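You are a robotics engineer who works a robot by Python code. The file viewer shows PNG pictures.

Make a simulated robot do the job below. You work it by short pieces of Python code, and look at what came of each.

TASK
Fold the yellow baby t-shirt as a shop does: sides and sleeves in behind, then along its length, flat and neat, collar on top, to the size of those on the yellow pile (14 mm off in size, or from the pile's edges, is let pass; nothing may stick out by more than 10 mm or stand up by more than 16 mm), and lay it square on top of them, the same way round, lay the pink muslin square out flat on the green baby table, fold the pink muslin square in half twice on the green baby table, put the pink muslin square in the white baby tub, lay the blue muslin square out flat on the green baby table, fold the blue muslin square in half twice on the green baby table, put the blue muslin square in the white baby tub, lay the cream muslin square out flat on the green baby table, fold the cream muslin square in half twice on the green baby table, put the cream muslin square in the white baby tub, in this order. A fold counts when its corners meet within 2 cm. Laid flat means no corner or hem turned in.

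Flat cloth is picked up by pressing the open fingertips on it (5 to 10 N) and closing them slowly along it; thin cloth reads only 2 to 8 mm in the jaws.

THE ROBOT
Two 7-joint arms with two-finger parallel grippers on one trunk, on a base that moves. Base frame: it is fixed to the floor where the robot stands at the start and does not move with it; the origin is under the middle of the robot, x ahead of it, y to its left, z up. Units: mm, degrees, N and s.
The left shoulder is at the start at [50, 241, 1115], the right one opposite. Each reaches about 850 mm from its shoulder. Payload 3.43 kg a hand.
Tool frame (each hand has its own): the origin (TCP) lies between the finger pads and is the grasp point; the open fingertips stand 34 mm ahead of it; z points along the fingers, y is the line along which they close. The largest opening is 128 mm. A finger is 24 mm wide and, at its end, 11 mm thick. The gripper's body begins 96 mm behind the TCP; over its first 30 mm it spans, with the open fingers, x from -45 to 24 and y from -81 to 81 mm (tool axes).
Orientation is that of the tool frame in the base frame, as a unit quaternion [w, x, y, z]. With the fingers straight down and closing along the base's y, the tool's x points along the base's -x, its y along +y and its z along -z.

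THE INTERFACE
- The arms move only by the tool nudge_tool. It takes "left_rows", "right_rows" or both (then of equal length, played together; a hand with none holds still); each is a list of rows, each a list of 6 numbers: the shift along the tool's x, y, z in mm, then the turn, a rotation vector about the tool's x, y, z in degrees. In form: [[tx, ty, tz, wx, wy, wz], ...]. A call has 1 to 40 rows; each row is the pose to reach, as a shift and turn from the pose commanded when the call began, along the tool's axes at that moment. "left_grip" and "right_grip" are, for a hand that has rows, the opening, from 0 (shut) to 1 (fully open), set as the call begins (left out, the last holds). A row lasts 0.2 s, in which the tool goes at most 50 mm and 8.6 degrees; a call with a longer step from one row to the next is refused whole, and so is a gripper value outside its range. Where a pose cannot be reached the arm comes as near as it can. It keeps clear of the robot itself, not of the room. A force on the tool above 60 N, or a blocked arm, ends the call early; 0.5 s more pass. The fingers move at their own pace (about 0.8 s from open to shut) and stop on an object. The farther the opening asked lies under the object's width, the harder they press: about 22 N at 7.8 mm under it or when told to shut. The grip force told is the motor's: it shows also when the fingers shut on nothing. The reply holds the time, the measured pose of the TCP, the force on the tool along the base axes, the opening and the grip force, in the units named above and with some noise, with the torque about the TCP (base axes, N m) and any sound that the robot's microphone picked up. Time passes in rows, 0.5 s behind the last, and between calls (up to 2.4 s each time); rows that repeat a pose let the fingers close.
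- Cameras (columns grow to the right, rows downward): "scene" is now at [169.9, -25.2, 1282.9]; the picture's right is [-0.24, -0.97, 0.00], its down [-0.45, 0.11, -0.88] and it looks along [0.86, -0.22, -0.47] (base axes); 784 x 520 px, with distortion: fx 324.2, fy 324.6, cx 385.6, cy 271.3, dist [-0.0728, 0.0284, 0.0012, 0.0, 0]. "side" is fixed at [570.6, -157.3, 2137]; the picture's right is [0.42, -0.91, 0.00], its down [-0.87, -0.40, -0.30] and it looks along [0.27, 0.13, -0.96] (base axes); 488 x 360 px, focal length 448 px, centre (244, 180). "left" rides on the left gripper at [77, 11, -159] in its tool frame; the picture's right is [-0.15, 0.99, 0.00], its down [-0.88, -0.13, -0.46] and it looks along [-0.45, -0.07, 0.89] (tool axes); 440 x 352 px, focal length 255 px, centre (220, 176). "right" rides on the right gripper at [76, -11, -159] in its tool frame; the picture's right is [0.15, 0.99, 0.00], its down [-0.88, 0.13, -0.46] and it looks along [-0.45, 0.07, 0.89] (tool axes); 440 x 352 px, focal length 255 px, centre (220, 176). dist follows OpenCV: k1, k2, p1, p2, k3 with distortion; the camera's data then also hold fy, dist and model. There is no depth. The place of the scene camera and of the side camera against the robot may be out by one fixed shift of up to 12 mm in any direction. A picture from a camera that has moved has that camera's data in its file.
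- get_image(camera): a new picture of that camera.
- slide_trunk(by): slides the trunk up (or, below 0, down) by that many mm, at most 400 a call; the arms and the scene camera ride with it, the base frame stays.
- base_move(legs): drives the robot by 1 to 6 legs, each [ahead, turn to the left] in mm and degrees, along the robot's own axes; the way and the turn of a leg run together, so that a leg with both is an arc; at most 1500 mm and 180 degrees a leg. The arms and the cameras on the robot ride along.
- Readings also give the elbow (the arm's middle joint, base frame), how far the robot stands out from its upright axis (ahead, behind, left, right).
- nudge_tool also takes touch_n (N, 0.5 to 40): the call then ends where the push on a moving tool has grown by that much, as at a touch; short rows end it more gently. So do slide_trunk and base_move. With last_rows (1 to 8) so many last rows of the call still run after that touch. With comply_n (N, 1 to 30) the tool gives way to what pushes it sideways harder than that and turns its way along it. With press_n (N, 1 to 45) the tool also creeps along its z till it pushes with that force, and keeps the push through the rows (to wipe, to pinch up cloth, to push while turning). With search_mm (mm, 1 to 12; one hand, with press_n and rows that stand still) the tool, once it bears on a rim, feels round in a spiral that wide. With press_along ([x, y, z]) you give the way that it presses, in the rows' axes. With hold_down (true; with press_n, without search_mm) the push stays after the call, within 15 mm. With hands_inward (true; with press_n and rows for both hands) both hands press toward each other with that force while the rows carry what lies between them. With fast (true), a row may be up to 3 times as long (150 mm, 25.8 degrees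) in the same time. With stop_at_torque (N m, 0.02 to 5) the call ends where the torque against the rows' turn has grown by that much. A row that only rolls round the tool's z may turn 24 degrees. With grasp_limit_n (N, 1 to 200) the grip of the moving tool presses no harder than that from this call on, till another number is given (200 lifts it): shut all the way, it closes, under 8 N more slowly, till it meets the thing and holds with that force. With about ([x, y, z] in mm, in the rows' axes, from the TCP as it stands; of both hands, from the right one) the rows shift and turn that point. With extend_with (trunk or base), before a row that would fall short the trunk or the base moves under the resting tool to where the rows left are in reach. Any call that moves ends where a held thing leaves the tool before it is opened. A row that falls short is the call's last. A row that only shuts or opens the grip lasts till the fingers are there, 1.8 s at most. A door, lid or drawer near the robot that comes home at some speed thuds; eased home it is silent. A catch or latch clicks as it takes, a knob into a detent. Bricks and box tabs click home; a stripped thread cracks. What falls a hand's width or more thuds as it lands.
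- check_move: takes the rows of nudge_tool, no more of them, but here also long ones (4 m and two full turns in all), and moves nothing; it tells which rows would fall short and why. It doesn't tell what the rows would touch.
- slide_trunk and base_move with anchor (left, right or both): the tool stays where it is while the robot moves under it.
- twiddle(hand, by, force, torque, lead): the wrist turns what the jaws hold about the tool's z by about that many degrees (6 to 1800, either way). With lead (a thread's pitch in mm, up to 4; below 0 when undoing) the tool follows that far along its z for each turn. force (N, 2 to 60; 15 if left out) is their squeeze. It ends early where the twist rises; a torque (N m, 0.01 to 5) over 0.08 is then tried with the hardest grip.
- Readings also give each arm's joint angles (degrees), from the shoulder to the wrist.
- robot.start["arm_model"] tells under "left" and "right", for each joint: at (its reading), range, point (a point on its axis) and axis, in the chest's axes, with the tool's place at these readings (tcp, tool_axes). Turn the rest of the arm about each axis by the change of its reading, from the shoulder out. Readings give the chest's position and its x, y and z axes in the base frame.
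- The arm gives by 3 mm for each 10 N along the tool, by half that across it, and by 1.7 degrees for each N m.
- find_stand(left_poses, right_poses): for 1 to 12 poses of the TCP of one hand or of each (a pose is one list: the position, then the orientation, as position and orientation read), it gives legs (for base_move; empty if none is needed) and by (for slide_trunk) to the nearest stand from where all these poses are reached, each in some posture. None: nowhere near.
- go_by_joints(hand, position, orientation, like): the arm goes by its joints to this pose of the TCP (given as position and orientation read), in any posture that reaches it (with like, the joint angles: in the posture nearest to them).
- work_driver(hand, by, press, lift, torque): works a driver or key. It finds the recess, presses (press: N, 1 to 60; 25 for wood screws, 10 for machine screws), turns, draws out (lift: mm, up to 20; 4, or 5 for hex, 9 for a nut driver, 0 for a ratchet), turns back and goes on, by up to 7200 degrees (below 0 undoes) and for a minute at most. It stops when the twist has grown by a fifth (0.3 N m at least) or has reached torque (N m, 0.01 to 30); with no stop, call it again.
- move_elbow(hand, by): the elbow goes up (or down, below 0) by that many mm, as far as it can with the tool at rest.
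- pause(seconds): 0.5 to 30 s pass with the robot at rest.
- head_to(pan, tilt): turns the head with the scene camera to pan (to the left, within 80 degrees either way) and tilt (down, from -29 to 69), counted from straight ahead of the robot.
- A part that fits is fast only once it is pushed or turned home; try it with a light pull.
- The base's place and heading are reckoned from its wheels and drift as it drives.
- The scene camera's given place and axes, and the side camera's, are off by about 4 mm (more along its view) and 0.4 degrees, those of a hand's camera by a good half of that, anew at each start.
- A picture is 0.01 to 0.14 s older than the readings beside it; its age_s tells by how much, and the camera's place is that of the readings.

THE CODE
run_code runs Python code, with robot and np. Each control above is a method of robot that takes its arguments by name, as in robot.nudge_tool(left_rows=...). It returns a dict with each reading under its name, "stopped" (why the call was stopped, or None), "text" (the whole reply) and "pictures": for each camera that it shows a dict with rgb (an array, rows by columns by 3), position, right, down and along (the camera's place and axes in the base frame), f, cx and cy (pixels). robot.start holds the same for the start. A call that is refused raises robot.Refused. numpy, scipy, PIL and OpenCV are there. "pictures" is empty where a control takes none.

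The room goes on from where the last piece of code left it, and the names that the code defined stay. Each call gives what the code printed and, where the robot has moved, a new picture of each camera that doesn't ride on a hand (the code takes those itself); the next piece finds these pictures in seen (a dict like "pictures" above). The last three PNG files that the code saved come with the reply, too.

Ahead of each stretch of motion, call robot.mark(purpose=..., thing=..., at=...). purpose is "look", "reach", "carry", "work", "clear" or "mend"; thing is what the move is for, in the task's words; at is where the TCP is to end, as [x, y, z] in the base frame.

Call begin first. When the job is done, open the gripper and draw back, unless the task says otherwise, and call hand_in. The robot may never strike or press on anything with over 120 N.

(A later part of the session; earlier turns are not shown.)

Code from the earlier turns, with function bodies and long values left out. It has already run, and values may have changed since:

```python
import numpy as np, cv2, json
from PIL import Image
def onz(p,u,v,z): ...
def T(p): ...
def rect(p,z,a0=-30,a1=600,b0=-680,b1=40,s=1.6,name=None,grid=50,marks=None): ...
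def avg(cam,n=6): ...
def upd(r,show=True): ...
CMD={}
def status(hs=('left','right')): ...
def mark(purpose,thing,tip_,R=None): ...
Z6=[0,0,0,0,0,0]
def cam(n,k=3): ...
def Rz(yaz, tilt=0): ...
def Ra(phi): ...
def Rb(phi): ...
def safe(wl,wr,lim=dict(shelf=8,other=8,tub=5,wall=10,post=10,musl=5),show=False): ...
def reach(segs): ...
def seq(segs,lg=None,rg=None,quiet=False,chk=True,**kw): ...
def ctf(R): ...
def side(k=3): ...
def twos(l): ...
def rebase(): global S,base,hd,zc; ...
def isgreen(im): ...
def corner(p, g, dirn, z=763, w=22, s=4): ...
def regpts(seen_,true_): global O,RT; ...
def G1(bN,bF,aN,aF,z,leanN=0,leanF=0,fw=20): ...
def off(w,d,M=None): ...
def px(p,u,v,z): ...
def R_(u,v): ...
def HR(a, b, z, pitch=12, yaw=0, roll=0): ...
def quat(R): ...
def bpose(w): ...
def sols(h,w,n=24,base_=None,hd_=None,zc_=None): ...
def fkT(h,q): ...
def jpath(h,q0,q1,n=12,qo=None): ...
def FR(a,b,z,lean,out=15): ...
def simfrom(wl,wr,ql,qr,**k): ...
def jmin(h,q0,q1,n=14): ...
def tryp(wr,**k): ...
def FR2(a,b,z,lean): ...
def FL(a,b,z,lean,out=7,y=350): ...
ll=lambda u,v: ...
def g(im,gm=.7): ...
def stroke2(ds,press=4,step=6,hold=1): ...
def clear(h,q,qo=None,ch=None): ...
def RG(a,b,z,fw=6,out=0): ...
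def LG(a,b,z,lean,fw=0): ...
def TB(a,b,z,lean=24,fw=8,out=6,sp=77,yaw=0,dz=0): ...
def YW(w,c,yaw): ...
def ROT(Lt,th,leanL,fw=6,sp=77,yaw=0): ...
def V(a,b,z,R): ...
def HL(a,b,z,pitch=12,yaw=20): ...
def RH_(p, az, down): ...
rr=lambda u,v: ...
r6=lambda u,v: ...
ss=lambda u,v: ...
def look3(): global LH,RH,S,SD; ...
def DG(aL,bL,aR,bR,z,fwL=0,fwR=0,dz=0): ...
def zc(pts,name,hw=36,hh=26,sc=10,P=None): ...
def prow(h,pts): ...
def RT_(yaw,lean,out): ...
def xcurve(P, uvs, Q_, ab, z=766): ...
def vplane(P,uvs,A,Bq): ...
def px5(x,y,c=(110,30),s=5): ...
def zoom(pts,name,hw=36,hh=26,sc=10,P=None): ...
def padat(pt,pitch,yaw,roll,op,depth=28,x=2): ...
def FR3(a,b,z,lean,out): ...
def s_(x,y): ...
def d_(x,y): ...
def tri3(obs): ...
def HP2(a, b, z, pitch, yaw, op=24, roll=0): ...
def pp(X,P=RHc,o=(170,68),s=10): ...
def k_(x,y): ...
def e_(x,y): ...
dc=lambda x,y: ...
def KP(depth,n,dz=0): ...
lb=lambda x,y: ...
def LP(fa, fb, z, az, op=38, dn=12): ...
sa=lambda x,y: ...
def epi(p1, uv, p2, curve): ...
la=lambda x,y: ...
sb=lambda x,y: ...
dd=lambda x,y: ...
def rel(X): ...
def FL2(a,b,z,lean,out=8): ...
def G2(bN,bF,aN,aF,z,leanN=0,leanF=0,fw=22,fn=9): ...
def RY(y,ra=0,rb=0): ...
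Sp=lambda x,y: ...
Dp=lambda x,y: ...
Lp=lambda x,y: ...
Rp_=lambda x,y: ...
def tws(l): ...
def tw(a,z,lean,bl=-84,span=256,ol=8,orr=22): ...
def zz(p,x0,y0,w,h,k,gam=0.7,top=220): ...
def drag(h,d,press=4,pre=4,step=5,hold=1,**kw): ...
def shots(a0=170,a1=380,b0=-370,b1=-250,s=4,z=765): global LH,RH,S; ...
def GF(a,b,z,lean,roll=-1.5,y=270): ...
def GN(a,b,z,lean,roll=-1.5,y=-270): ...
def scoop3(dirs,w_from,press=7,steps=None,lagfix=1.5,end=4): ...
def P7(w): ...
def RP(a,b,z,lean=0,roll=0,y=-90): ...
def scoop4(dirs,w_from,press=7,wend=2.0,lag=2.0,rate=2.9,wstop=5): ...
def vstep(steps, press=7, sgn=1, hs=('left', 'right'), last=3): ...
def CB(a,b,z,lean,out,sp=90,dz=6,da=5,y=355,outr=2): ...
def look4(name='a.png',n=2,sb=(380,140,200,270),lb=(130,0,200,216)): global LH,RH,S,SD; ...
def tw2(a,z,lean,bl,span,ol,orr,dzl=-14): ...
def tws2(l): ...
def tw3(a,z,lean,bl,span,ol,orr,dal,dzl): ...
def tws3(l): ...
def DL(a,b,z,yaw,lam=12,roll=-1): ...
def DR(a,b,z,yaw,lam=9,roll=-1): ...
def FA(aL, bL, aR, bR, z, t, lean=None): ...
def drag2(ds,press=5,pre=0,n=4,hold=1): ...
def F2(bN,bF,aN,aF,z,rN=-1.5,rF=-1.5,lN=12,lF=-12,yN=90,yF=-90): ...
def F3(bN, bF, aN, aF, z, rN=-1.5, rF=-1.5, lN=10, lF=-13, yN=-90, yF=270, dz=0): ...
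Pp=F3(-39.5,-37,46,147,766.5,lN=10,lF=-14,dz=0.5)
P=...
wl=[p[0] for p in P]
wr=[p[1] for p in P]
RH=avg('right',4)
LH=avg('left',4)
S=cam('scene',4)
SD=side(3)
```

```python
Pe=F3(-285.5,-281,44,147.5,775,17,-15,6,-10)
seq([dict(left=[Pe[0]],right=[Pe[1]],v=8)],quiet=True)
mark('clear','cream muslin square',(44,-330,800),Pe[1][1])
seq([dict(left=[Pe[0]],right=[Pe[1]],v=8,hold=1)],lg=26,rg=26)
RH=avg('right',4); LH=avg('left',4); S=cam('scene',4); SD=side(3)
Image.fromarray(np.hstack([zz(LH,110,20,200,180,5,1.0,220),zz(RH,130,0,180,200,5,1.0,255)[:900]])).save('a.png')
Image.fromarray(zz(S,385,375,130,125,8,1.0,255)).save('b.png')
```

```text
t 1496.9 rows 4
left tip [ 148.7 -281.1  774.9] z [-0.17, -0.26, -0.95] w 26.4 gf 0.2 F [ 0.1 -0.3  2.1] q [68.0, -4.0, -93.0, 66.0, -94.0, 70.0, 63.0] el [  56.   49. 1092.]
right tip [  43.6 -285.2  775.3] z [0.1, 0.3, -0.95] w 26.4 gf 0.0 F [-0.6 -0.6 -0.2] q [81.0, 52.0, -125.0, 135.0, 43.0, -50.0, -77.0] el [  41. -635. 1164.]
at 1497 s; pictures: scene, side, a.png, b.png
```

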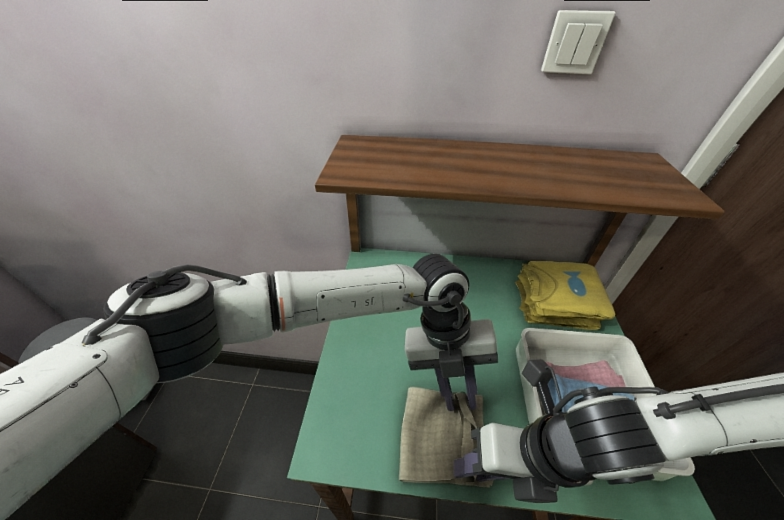

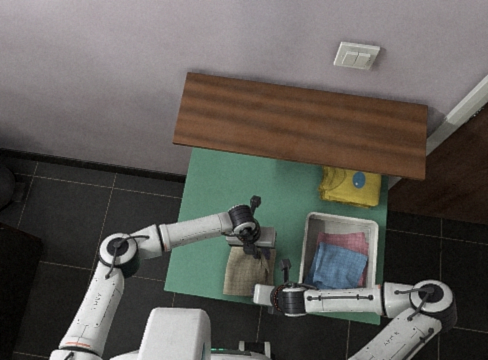

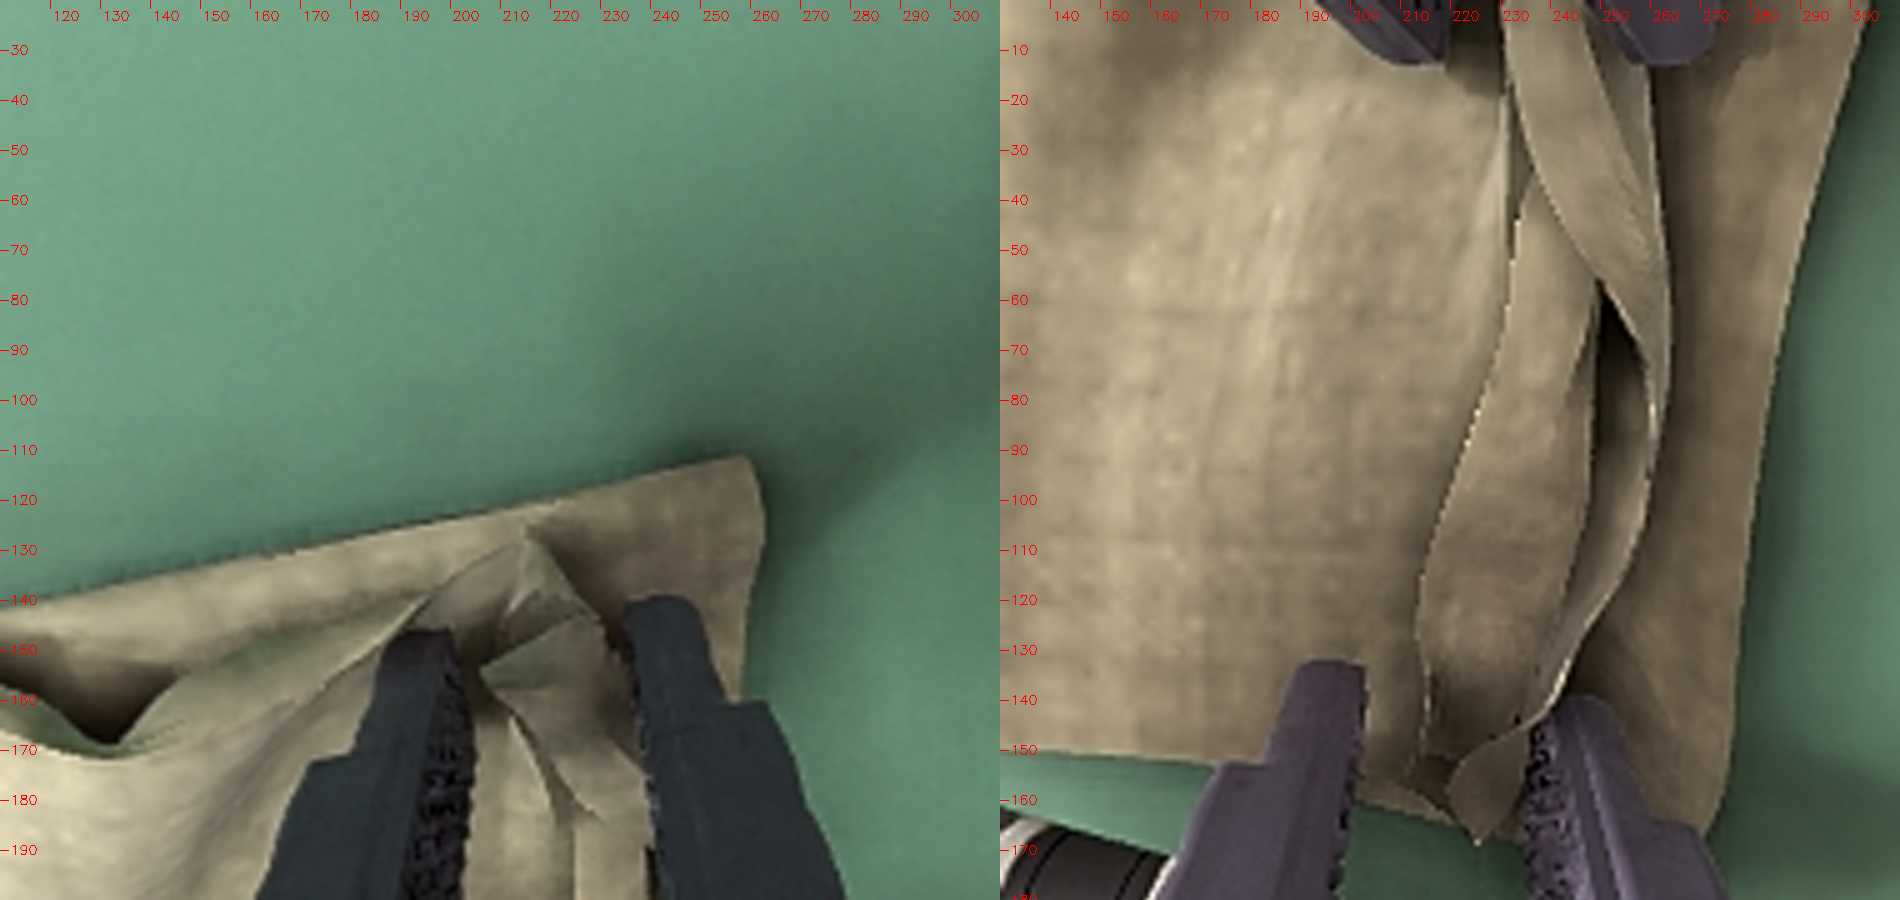

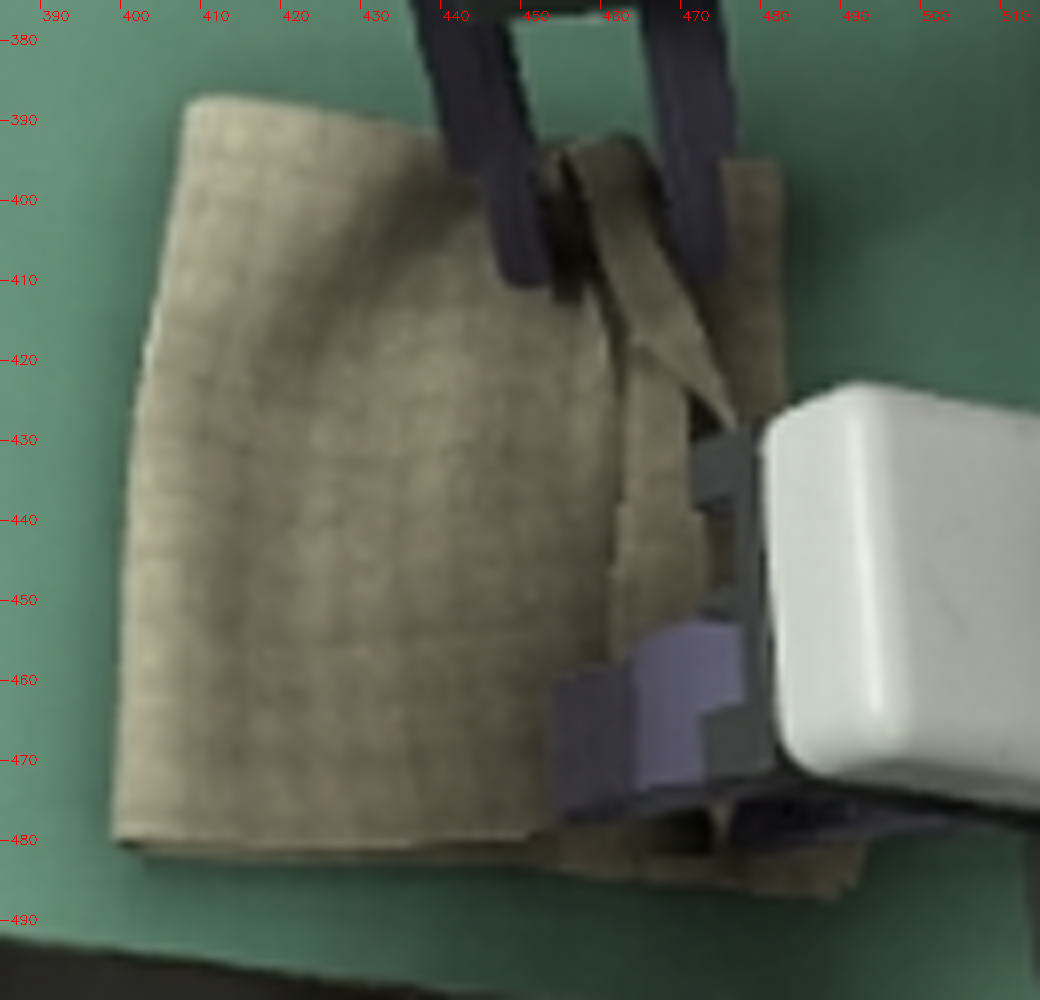

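```python
hem=[(233,45),(231,65),(225,85),(216,105),(213,125),(215,145),(213,153)]
ridge=[(250,58),(248,85),(246,110),(238,132),(235,145)]
for uv in [(463.5,425),(462.5,438),(461.5,447),(461,455)]: print('hem',epi(S,uv,RH,hem))
for uv in [(471,428),(472,440),(473,450)]: print('ridge',epi(S,uv,RH,ridge))
print('L3 corner',tri3([(S,(474.5,481.5)),(RH,(225.5,169))]))
print('far hem pt',tri3([(S,(455.5,394)),(LH,(206,154))]),'far ridge',tri3([(S,(463,392)),(LH,(216,128))]))
print('L3 hem',tri3([(S,(464.5,418)),(RH,(238,38))]),tri3([(S,(476,428)),(RH,(260,78))]))
```

```text
hem (array([ 110.2, -282.2,  779.6]), 0.1)
hem (array([  88.2, -278.9,  781.9]), 0.1)
hem (array([  74. , -276.7,  781.9]), 0.1)
hem (array([  63.2, -276. ,  777.6]), 0.0)
ridge (array([ 107.5, -295.3,  776.2]), 0.0)
ridge (array([  89.7, -296.7,  771.6]), 0.1)
ridge (array([  74.3, -297. ,  771.6]), 0.0)
L3 corner (array([  29.4, -293.4,  774.9]), [2.3, 2.3])
far hem pt (array([ 159.5, -268.1,  788.3]), [1.2, 1.2]) far ridge (array([ 171. , -282.8,  773.9]), [2.9, 2.9])
L3 hem (array([ 125.5, -284.2,  776.4]), [2.3, 2.3]) (array([ 105.6, -303.6,  780.5]), [1.4, 1.4])
at 1497 s; pictures: none, as the robot has not moved
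```

```python
mark('work','cream muslin square',(42,-333,774),F3(0,0,0,0,0,0,-18)[1][1])
P=[F3(-286,-282,43,148,774,6,-16,5,-9,dz=2),F3(-292,-288,42,149,772.5,0,-17,4,-8,dz=4),F3(-303,-299,42,149,773.5,-1,-18,4,-8,dz=4.5),F3(-313,-309,42,149,775,-1,-19,4,-8,dz=5)]
wl=[p[0] for p in P]; wr=[p[1] for p in P]
safe(wl,wr,lim=dict(shelf=6,other=8,tub=5))
seq([dict(left=wl,right=wr,v=6)])
RH=avg('right',4); LH=avg('left',4); S=cam('scene',4); SD=side(3)
Image.fromarray(np.hstack([zz(LH,110,60,200,180,5,1.0,220),zz(RH,120,0,180,200,5,1.0,255)[:900]])).save('a.png')
Image.fromarray(zz(S,385,375,130,125,8,1.0,255)).save('b.png')
```

```text
{'shelf': 90.0, 'musl': 130.0, 'tub': 54.0, 'table': 6.0, 'wall': 266.0, 'post': 286.0, 'pile': 196.0, 'other': 5.0}
0 0.0 e 0.0 0.0 [ 68  -4 -94  66 -93  70  63] [  59   58 -100  135   45  -60  -89] [90, 130, 54, 6, 266, 286, 199, 33]
0 1.0 e 0.0 0.0 [ 68  -2 -94  68 -94  69  64] [ 56  47 -95 133  47 -79 -85] [91, 132, 75, 7, 271, 288, 203, 19]
1 1.0 e 0.0 0.0 [ 68  -2 -93  69 -95  68  65] [  63   41 -101  130   52  -83  -80] [91, 133, 80, 7, 273, 292, 203, 5]
2 1.0 e 0.0 0.0 [ 68  -3 -93  68 -95  67  65] [  64   43 -102  131   52  -83  -80] [91, 132, 69, 8, 273, 296, 199, 5]
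3 1.0 e 0.0 0.0 [ 67  -4 -93  67 -95  66  65] [  63   45 -101  132   51  -83  -82] [90, 131, 59, 10, 274, 299, 196, 6]
{'shelf': 90.0, 'musl': 130.0, 'tub': 54.0, 'table': 6.0, 'wall': 266.0, 'post': 286.0, 'pile': 196.0, 'other': 5.0}
Traceback (most recent call last):
  File "code674", line 4, in <module>
    safe(wl,wr,lim=dict(shelf=6,other=8,tub=5))
    ~~~~^^^^^^^^^^^^^^^^^^^^^^^^^^^^^^^^^^^^^^^
  File "code88", line 11, in safe
    if bad: print('\n'.join(txt)); raise Short('clearance '+str(bad))
                                   ^^^^^^^^^^^^^^^^^^^^^^^^^^^^^^^^^^
Short: clearance ['other']
at 1497 s; pictures: none, as the robot has not moved
```

```python
P=[F3(-286,-282,43,148,774,7,-16,7,-10,dz=2.5),F3(-292,-288,42,149,773,1,-18,8,-11,dz=4.5),F3(-303,-299,42,149,774,0,-19,8,-11,dz=5),F3(-313,-309,42,149,775.5,0,-20,8,-11,dz=5.5)]
wl=[p[0] for p in P]; wr=[p[1] for p in P]
safe(wl,wr,lim=dict(shelf=6,other=8,tub=5))
seq([dict(left=wl,right=wr,v=6)])
RH=avg('right',4); LH=avg('left',4); S=cam('scene',4); SD=side(3)
Image.fromarray(np.hstack([zz(LH,110,60,200,180,5,1.0,220),zz(RH,120,0,180,200,5,1.0,255)[:900]])).save('a.png')
Image.fromarray(zz(S,385,375,130,125,8,1.0,255)).save('b.png')
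```

```text
{'shelf': 88.0, 'musl': 128.0, 'tub': 54.0, 'table': 6.0, 'wall': 263.0, 'post': 282.0, 'pile': 191.0, 'other': 24.0}
t 1498.9 rows 8
left tip [ 148.6 -309.1  780.9] z [-0.18, -0.34, -0.92] w 26.4 gf 0.1 F [-0.9  0.2  2.7] q [66.0, -5.0, -91.0, 64.0, -92.0, 68.0, 61.0] el [  54.   42. 1085.]
right tip [  41.2 -313.   775.8] z [0.14, 0.0, -0.99] w 26.4 gf 0.0 F [ 0.2  0.  -0.7] q [82.0, 39.0, -124.0, 135.0, 48.0, -72.0, -67.0] el [  84. -579. 1162.]
at 1499 s; pictures: scene, side, a.png, b.png
```

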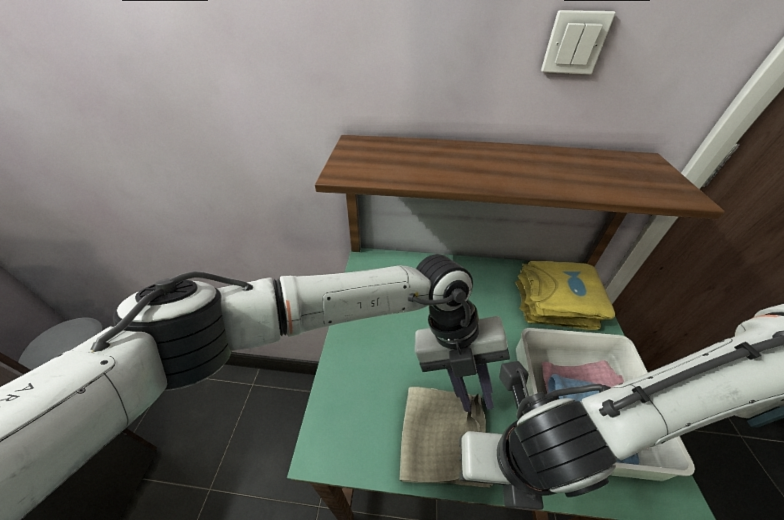

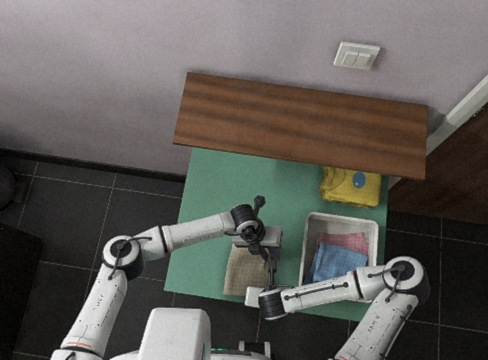

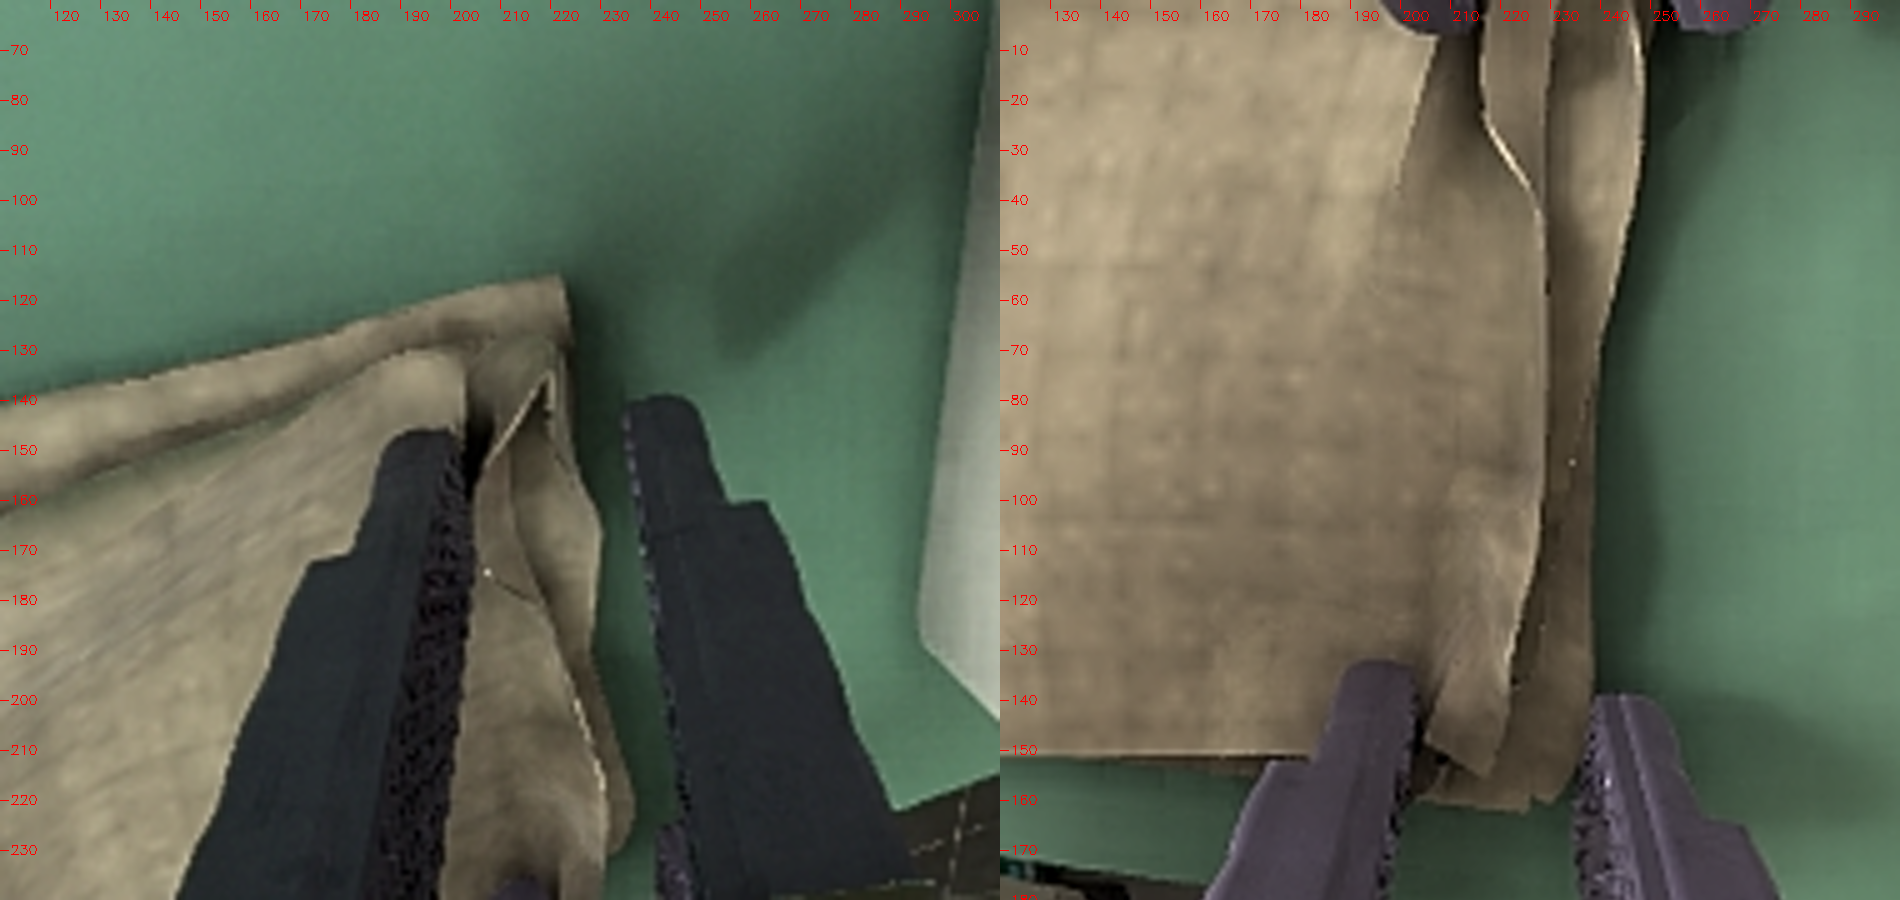

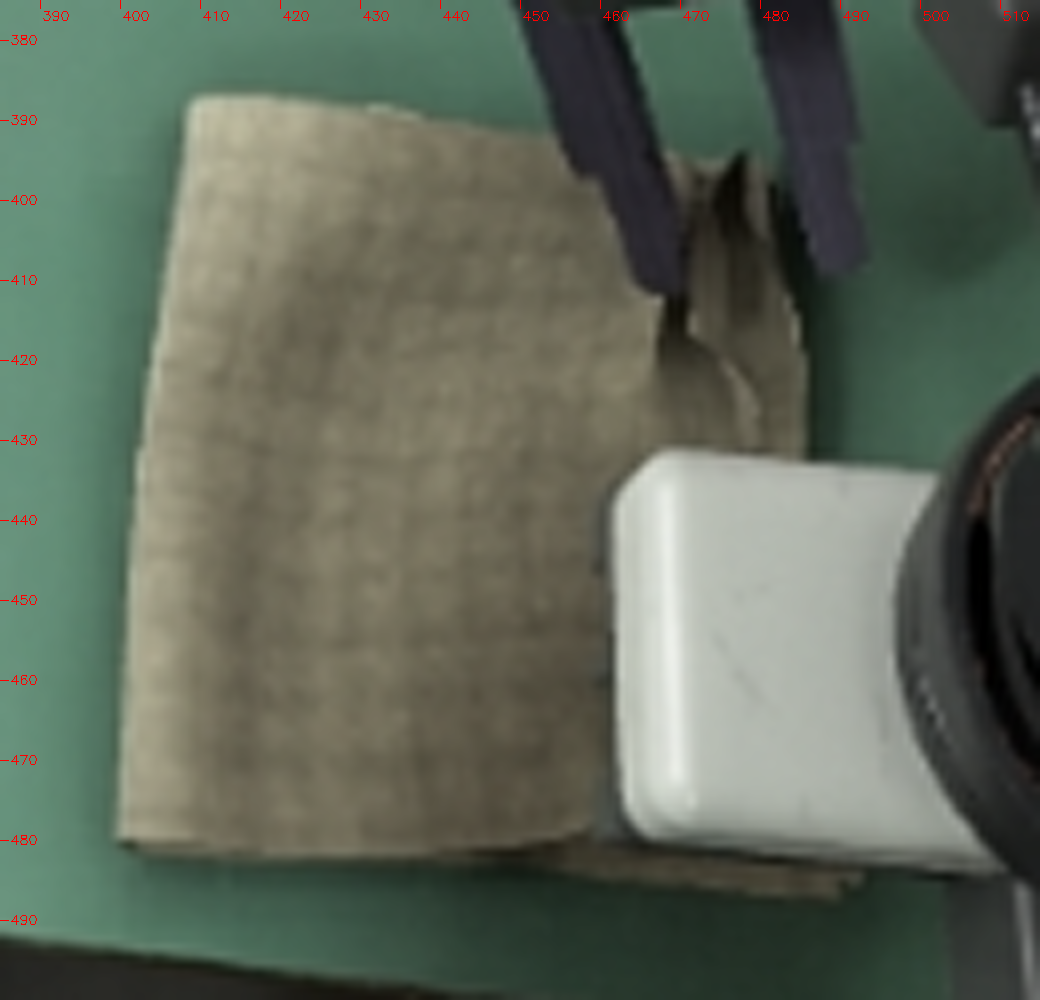

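```python
P=[F3(-323,-321,42,149,772,0,-21,8,-11,dz=6),F3(-333,-334,42,149,771,0,-23,8,-11,dz=6)]
P2=[F3(-335,-336,42,149,785,2,-24,8,-11,dz=6),F3(-332,-322,40,152,812,6,-24,6,-11,dz=6)]
wl=[p[0] for p in P+P2]; wr=[p[1] for p in P+P2]
safe(wl,wr,lim=dict(shelf=6,other=8,tub=5))
seq([dict(left=wl[:2],right=wr[:2],v=6),dict(left=wl[2:],right=wr[2:],v=12)])
RH=avg('right',6); LH=avg('left',6); S=cam('scene',4); SD=side(3)
Image.fromarray(np.hstack([zz(LH,110,60,200,180,5,1.0,220),zz(RH,120,0,180,200,5,1.0,255)[:900]])).save('a.png')
Image.fromarray(np.hstack([rect(p,767,0,200,-360,-150,4,grid=10) for p in (S,RH)])).save('b.png')
```

```text
{'shelf': 65.0, 'musl': 106.0, 'tub': 37.0, 'table': 5.0, 'wall': 261.0, 'post': 288.0, 'pile': 181.0, 'other': 26.0}
t 1501.6 rows 12
left tip [ 152.3 -321.9  817.7] z [-0.17, -0.41, -0.9] w 26.4 gf 0.1 F [-0.8 -1.   1.7] q [68.0, -3.0, -88.0, 68.0, -90.0, 68.0, 63.0] el [  58.   51. 1095.]
right tip [  39.3 -331.4  812. ] z [0.1, 0.11, -0.99] w 26.4 gf 0.0 F [-0.4 -0.6 -0.8] q [89.0, 53.0, -124.0, 141.0, 54.0, -64.0, -78.0] el [  43. -637. 1193.]
at 1502 s; pictures: scene, side, a.png, b.png
```

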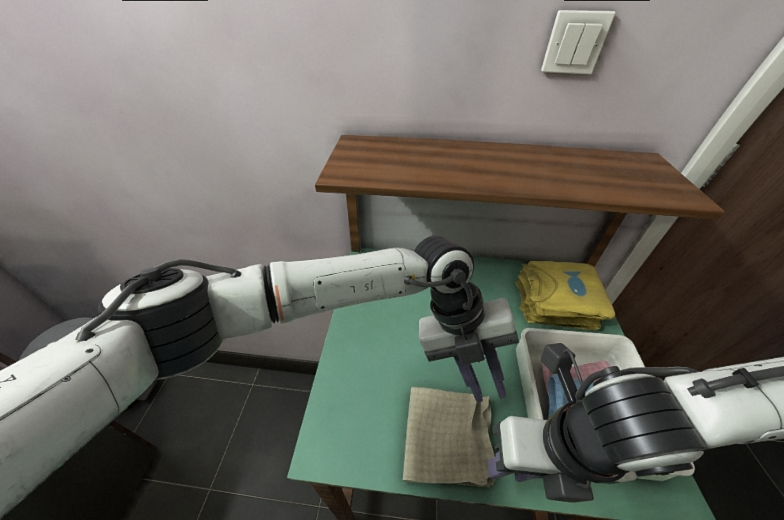

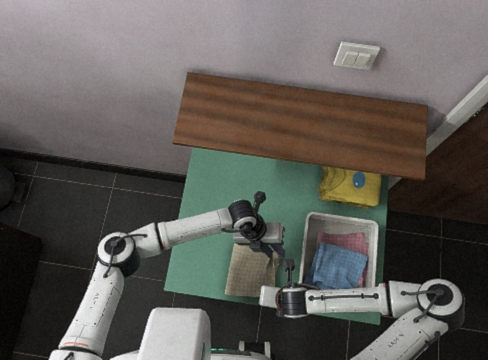

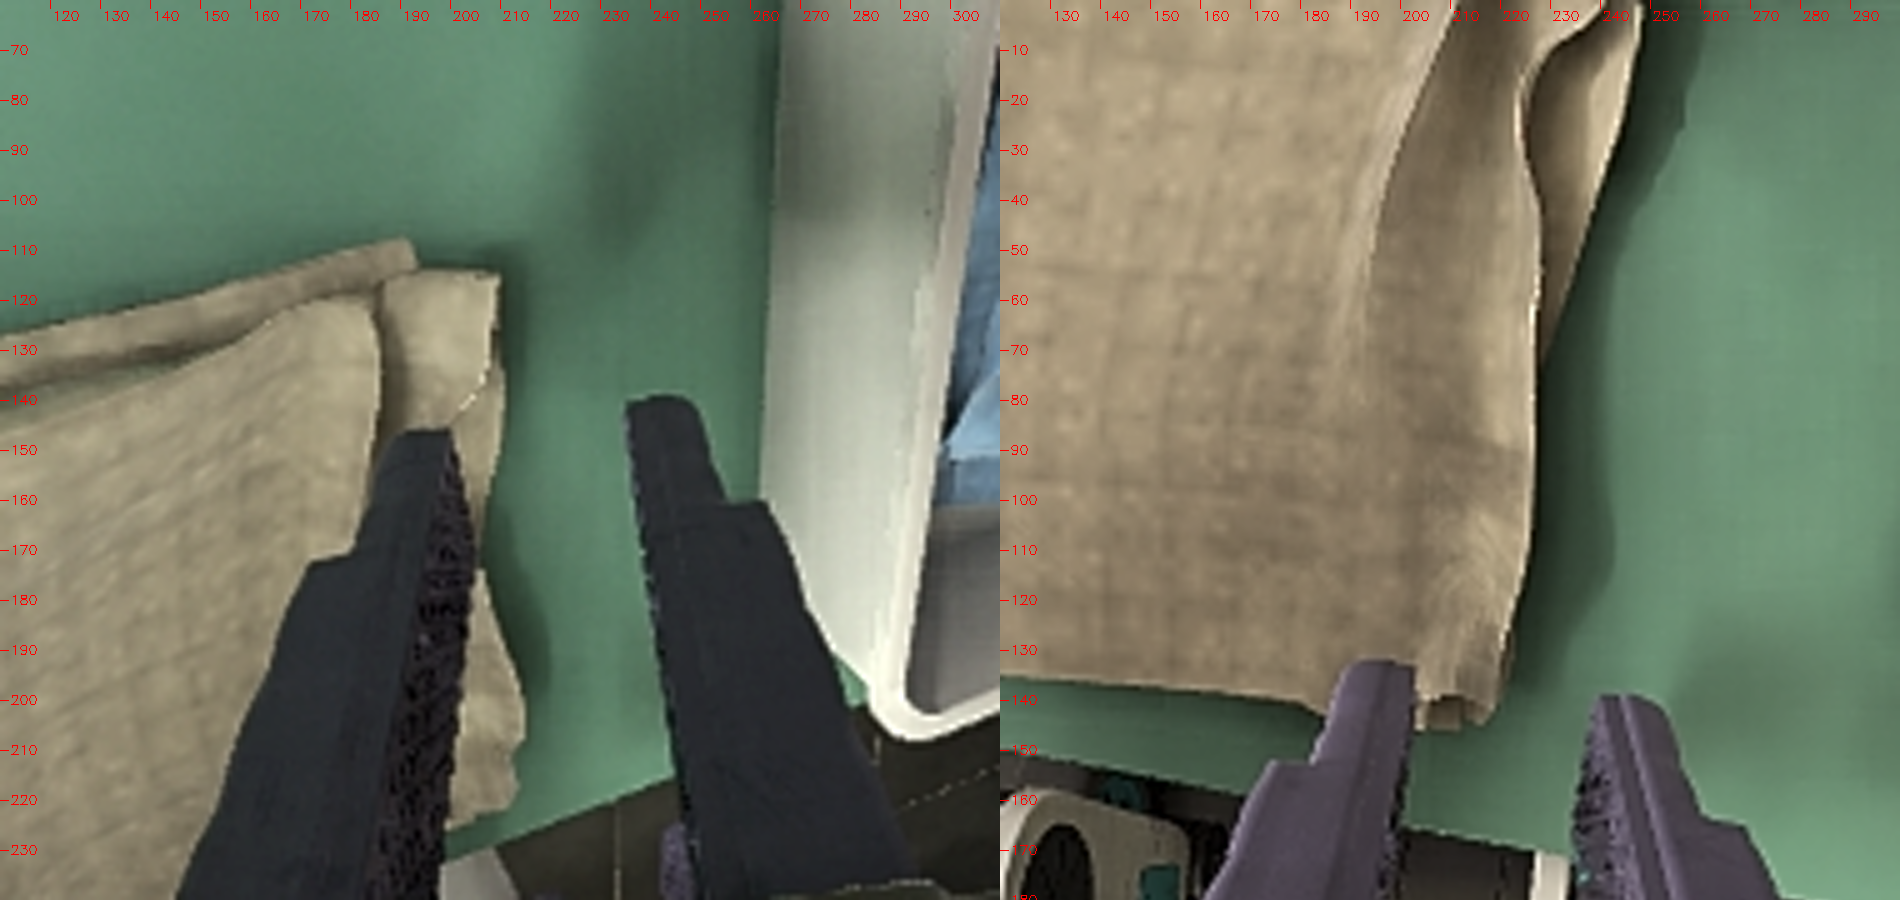

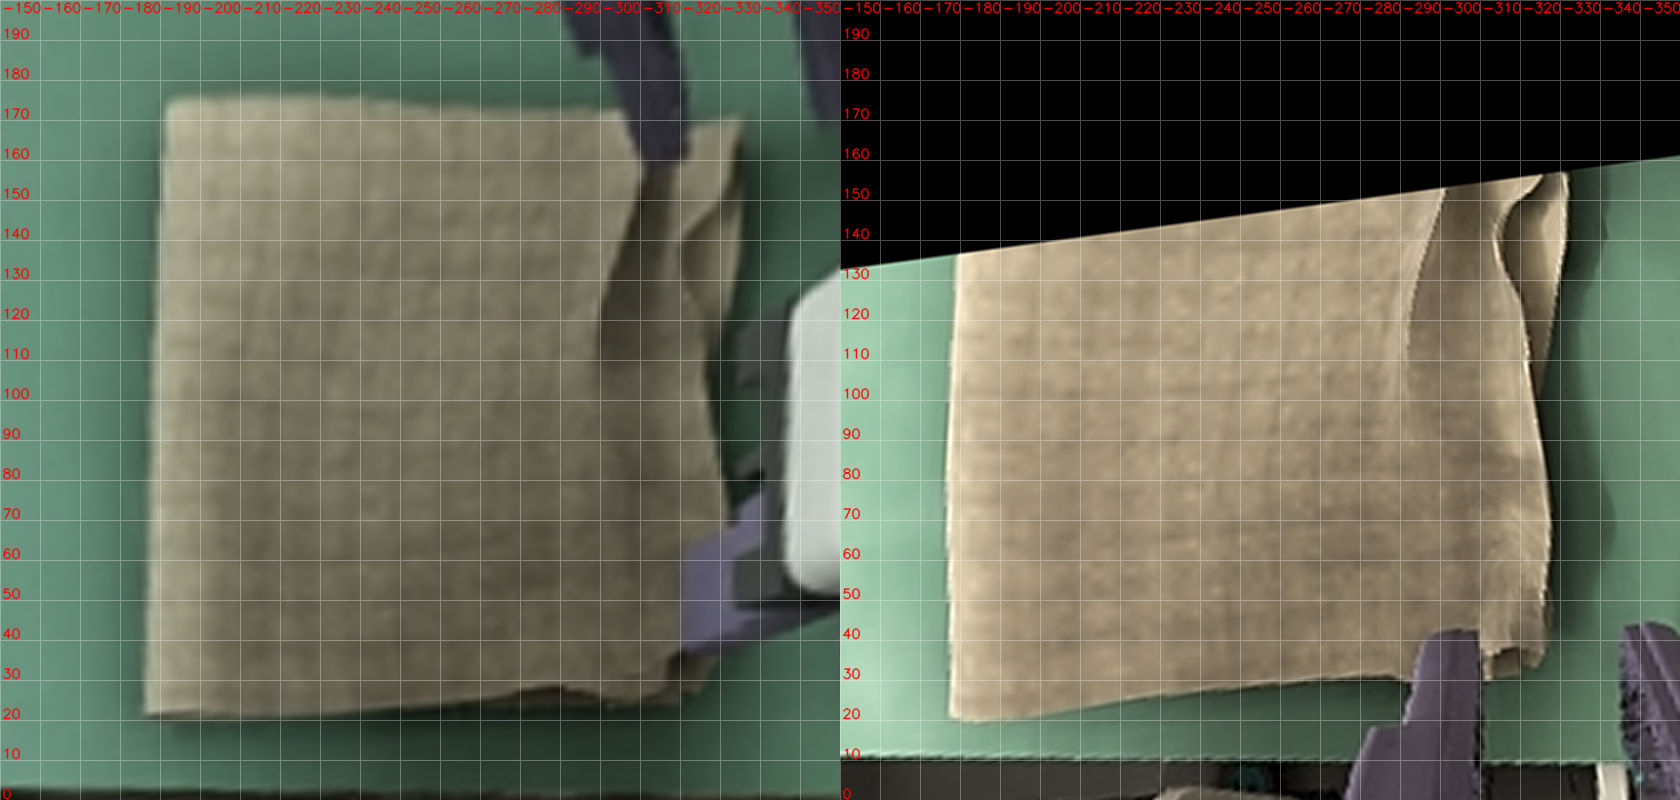

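```python
RH=avg('right',10); LH=avg('left',10); S=cam('scene',10)
Image.fromarray(np.hstack([zz(RH,170,110,60,45,15,1.3,230),zz(S,460,460,45,33,20,1.2,170)[:660].repeat(1,0) if False else cv2.resize(zz(S,460,460,45,33,20,1.2,170),(900,675))])).save('a.png')
Image.fromarray(zz(LH,180,180,50,55,14,1.2,200)).save('b.png')
```

```text
at 1502 s; pictures: a.png, b.png
```

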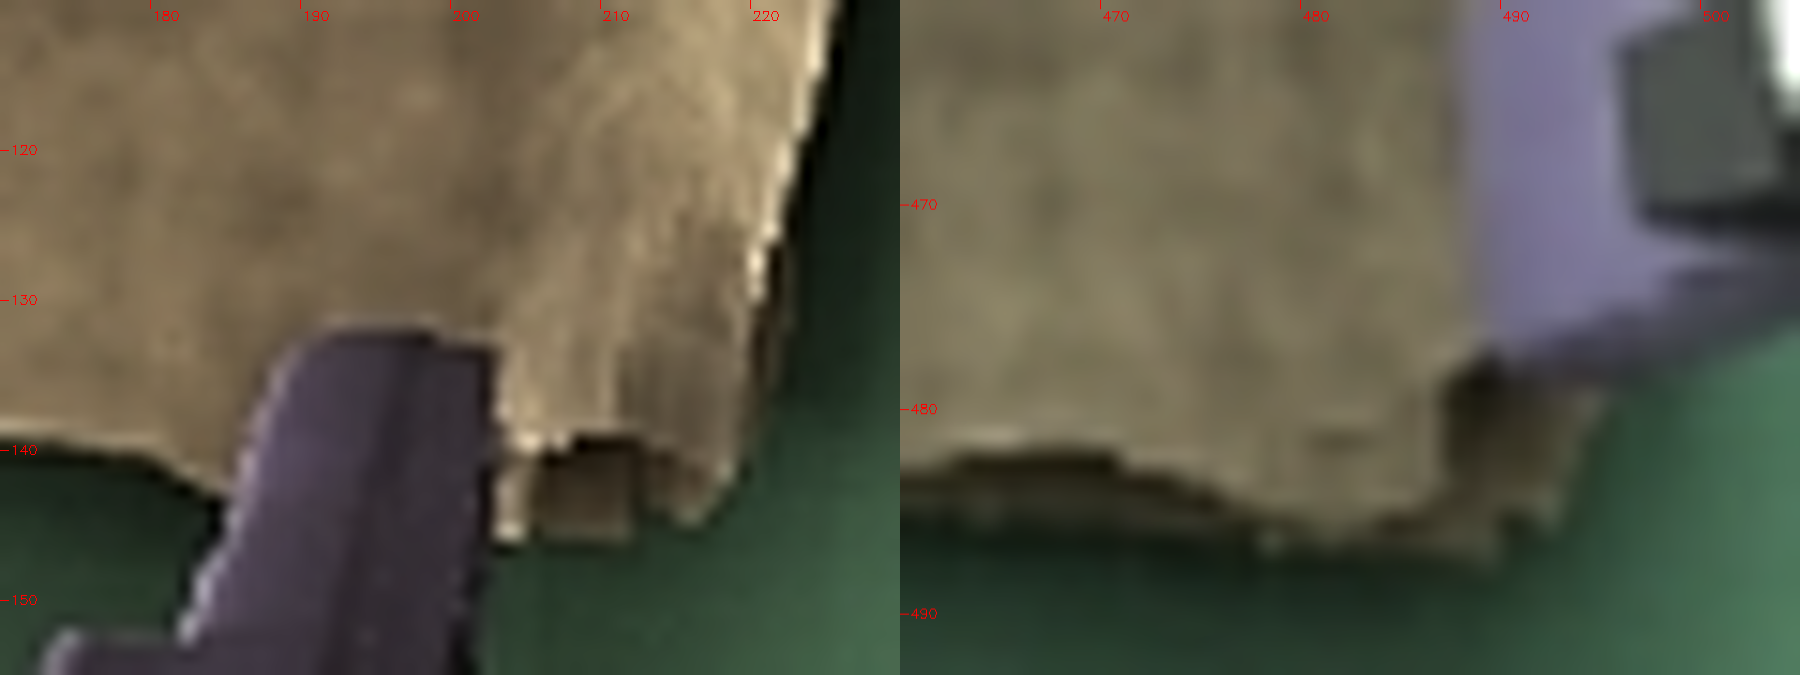

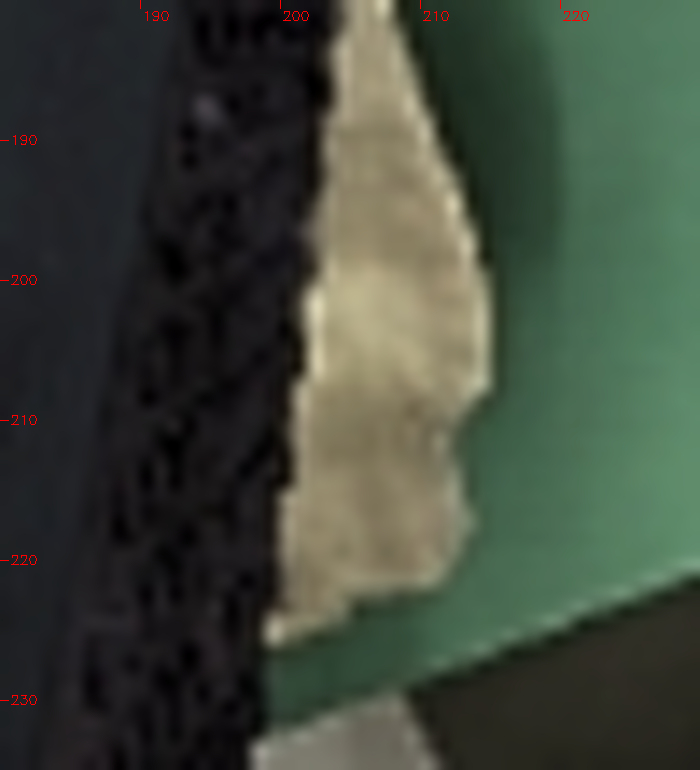

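```python
C=[tri3([(S,(489.7,487.5)),(RH,(212,146))]),tri3([(S,(492.5,486)),(RH,(217,145))]),tri3([(S,(484.5,485.5)),(RH,(205,146))]),tri3([(LH,(212,221.5)),(RH,(218,142.5))]),tri3([(LH,(199.5,225.5)),(RH,(204.5,146))])]
for c in C: print(c)
X=np.array([c[0] for c in C]); print(np.linalg.norm(X[:,None]-X[None],axis=2).round(1))
print('spine ends',T(onz(LH,191,108,768)).round(1),T(onz(LH,209,115,776)).round(1),tri3([(LH,(209,115)),(S,(487.5,396))]))
```

```text
(array([  27.2, -320.8,  756.2]), [2.1, 2.1])
(array([  29.4, -325.6,  756.4]), [1.9, 1.9])
(array([  27.7, -313. ,  760.1]), [0.9, 0.9])
(array([  37.5, -323.1,  778.9]), [3.3, 3.3])
(array([  29.2, -309.6,  770. ]), [3.6, 3.6])
[[ 0.   5.3  8.7 25.  17.9]
 [ 5.3  0.  13.2 24.  21. ]
 [ 8.7 13.2  0.  23.5 10.6]
 [25.  24.  23.5  0.  18.2]
 [17.9 21.  10.6 18.2  0. ]]
spine ends [ 174.9 -317.1  768. ] [ 167.9 -330.6  776. ] (array([ 167.5, -330.2,  775. ]), [0.7, 0.7])
at 1502 s; pictures: none, as the robot has not moved
```

```python
def CC2(a,b,z,lean,out,sp=96,dz=0,da=5,y=352,outr=3): return FL(a,b,z,lean,out,y),FR3(a+da,b-sp,z+dz,lean,outr)
H=[(V(125,-265,825,Rb(-7)@Ra(-23)@Rz(295,0)),V(42,-322,815,Rb(4)@Ra(5)@Rz(-115,0))),(V(80,-222,815,Rb(-2)@Ra(-21)@Rz(325,0)),V(44,-310,808,Rb(3)@Ra(4)@Rz(-148,0))),CC2(40,-207,795,2.5,20)]
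for out in (26,30,34):
    P=H+[CC2(40,-207,768,2.5,20),CC2(60,-207,768,5,20),CC2(85,-215,850,10,22),CC2(130,-260,945,14,25),CC2(165,-400,950,18,out+3),CC2(185,-456,930,20,out+5),CC2(170,-456,885,20,out+4),CC2(135,-456,835,18,out+2),CC2(108,-456,795,15,out)]
    wl=[p[0] for p in P]; wr=[p[1] for p in P]
    try: safe(wl,wr,lim=dict(shelf=6,other=8,tub=3),show=(out==30))
    except Exception as e: print(e)
    print(out,reach([dict(left=wl,right=wr,v=25)]))
```

```text
{'shelf': 65.0, 'musl': 106.0, 'tub': 16.0, 'table': 0.0, 'wall': 261.0, 'post': 287.0, 'pile': 156.0, 'other': 34.0}
26 (40, "left hand would fall short: row 35, 36, 37, 38, 39, 40 (row 35: the arm would meet the robot's body; short by 24.0 mm and 1.0 degrees; no clear posture reaches the last pose from here; with extend_with the robot looks for a place from which the rows are in reach)")
0 0.0 e 0.0 0.0 [ 70  -3 -91  67 -88  66  63] [  73   58 -107  141   53  -73  -85] [65, 106, 41, 45, 261, 287, 193, 43]
0 1.0 e 0.0 0.0 [ 71  10 -92  89 -95  64  97] [ 62  55 -93 139  56 -81 -63] [102, 172, 47, 51, 302, 299, 245, 42]
1 1.0 e 0.0 0.0 [  62   19  -88  107 -111   71  136] [ 64  51 -95 136  57 -81 -28] [188, 257, 64, 44, 387, 363, 278, 37]
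2 1.0 e 0.0 0.0 [  38   20  -72  118 -134   87  158] [ 63  48 -97 134  56 -81   5] [255, 294, 77, 27, 449, 436, 267, 55]
3 1.0 e 0.0 0.0 [  34   20  -71  114 -137   84  155] [ 57  47 -94 130  51 -81   3] [263, 303, 77, 0, 449, 436, 259, 55]
4 1.0 e 0.0 0.0 [  35   20  -71  113 -138   83  153] [ 57  47 -94 129  50 -80   1] [251, 292, 77, 0, 434, 424, 247, 55]
5 1.0 e 0.0 0.0 [  45   19  -70  120 -133   87  159] [ 76  50 -98 137  60 -82   6] [224, 262, 72, 79, 421, 411, 252, 60]
6 1.0 e 0.0 0.0 [  65   13  -72  114 -120   85  165] [ 93  61 -94 138  77 -84  -7] [179, 216, 115, 173, 384, 389, 226, 67]
7 1.0 e 0.0 0.0 [  65   -7  -75   92 -128   72  162] [ 50  89 -50 133  77 -77 -39] [150, 185, 110, 175, 355, 396, 193, 73]
8 1.0 e 0.0 0.0 [  67  -15  -80   78 -129   62  160] [ 19 100 -30 126  81 -58 -49] [133, 170, 95, 154, 338, 404, 165, 73]
9 1.0 e 0.0 0.0 [  58  -15  -80   78 -137   63  159] [ 21  99 -41 127  72 -52 -45] [155, 195, 56, 109, 354, 419, 156, 73]
10 1.0 e 0.0 0.0 [  50  -16  -81   78 -144   64  160] [ 18  99 -49 129  63 -46 -39] [199, 239, 34, 60, 385, 450, 179, 72]
11 1.0 e 0.0 0.0 [  45  -17  -83   76 -146   64  160] [ 13  97 -52 127  57 -44 -36] [227, 267, 16, 21, 407, 471, 206, 72]
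{'shelf': 65.0, 'musl': 106.0, 'tub': 16.0, 'table': 0.0, 'wall': 261.0, 'post': 287.0, 'pile': 156.0, 'other': 34.0}
30 (40, "left hand would fall short: row 38, 39, 40 (row 38: the arm would meet the robot's body; short by 12.0 mm and 1.0 degrees; no clear posture reaches the last pose from here; it does with the base -100.0 mm ahead and 0.0 to the left and the trunk moved by -150.0; it does with the tool turned by [-28.0, -5.0, -10.0] degrees about the base axes; with extend_with the robot looks for a place from which the rows are in reach)")
{'shelf': 65.0, 'musl': 106.0, 'tub': 16.0, 'table': 0.0, 'wall': 261.0, 'post': 287.0, 'pile': 156.0, 'other': 34.0}
34 (40, 'every row is in reach')
at 1502 s; pictures: scene, side
```

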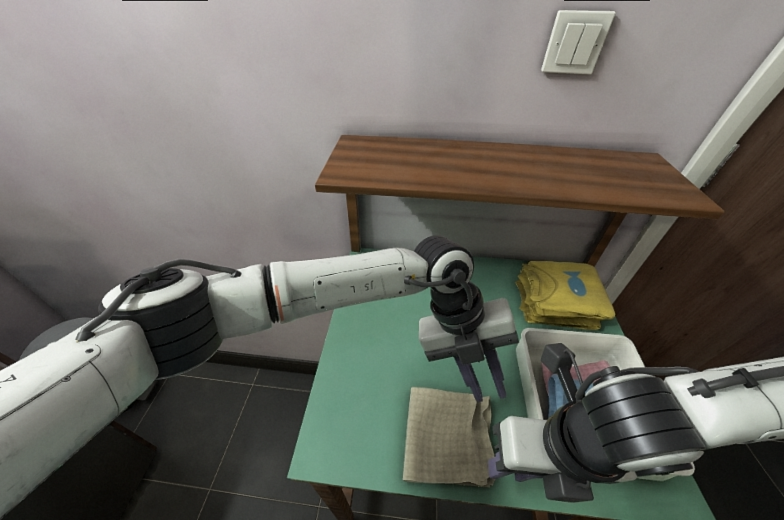

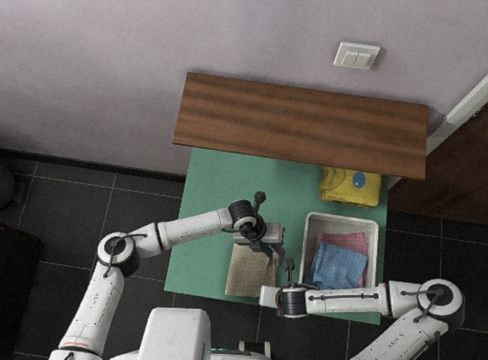

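```python
RH0=RH
mark('reach','cream muslin square',(46,-303,766),FR3(0,0,0,2.5,3)[1])
H[2]=CC2(40,-208,802,2.5,24)
wl=[p[0] for p in H]; wr=[p[1] for p in H]
safe(wl,wr,lim=dict(shelf=6,other=8,tub=3))
seq([dict(left=wl,right=wr,v=20)],lg=48,rg=48)
RH=avg('right',10); LH=avg('left',6); S=cam('scene',8); SD=side(4)
Image.fromarray(np.hstack([zz(RH,150,70,120,100,9,1.1,240),zz(LH,150,60,150,150,6,1.0,220)])).save('a.png')
Image.fromarray(np.hstack([rect(p,766,0,100,-350,-160,4.5,grid=10) for p in (LH,RH)])).save('b.png')
```

```text
{'shelf': 65.0, 'musl': 106.0, 'tub': 41.0, 'table': 33.0, 'wall': 261.0, 'post': 287.0, 'pile': 193.0, 'other': 34.0}
t 1505.1 rows 15
left tip [  39.6 -208.1  802.4] z [0.04, -0.41, -0.91] w 48.2 gf 0.0 F [-0.8 -0.1  1.7] q [56.0, 26.0, -89.0, 119.0, -124.0, 68.0, 168.0] el [  -6.  201. 1047.]
right tip [  44.9 -304.2  802.6] z [0.04, 0.06, -1.0] w 48.4 gf 0.1 F [-0.1 -0.1 -0.1] q [76.0, 47.0, -108.0, 135.0, 60.0, -74.0, 9.0] el [  59. -610. 1147.]
at 1505 s; pictures: scene, side, a.png, b.png
```

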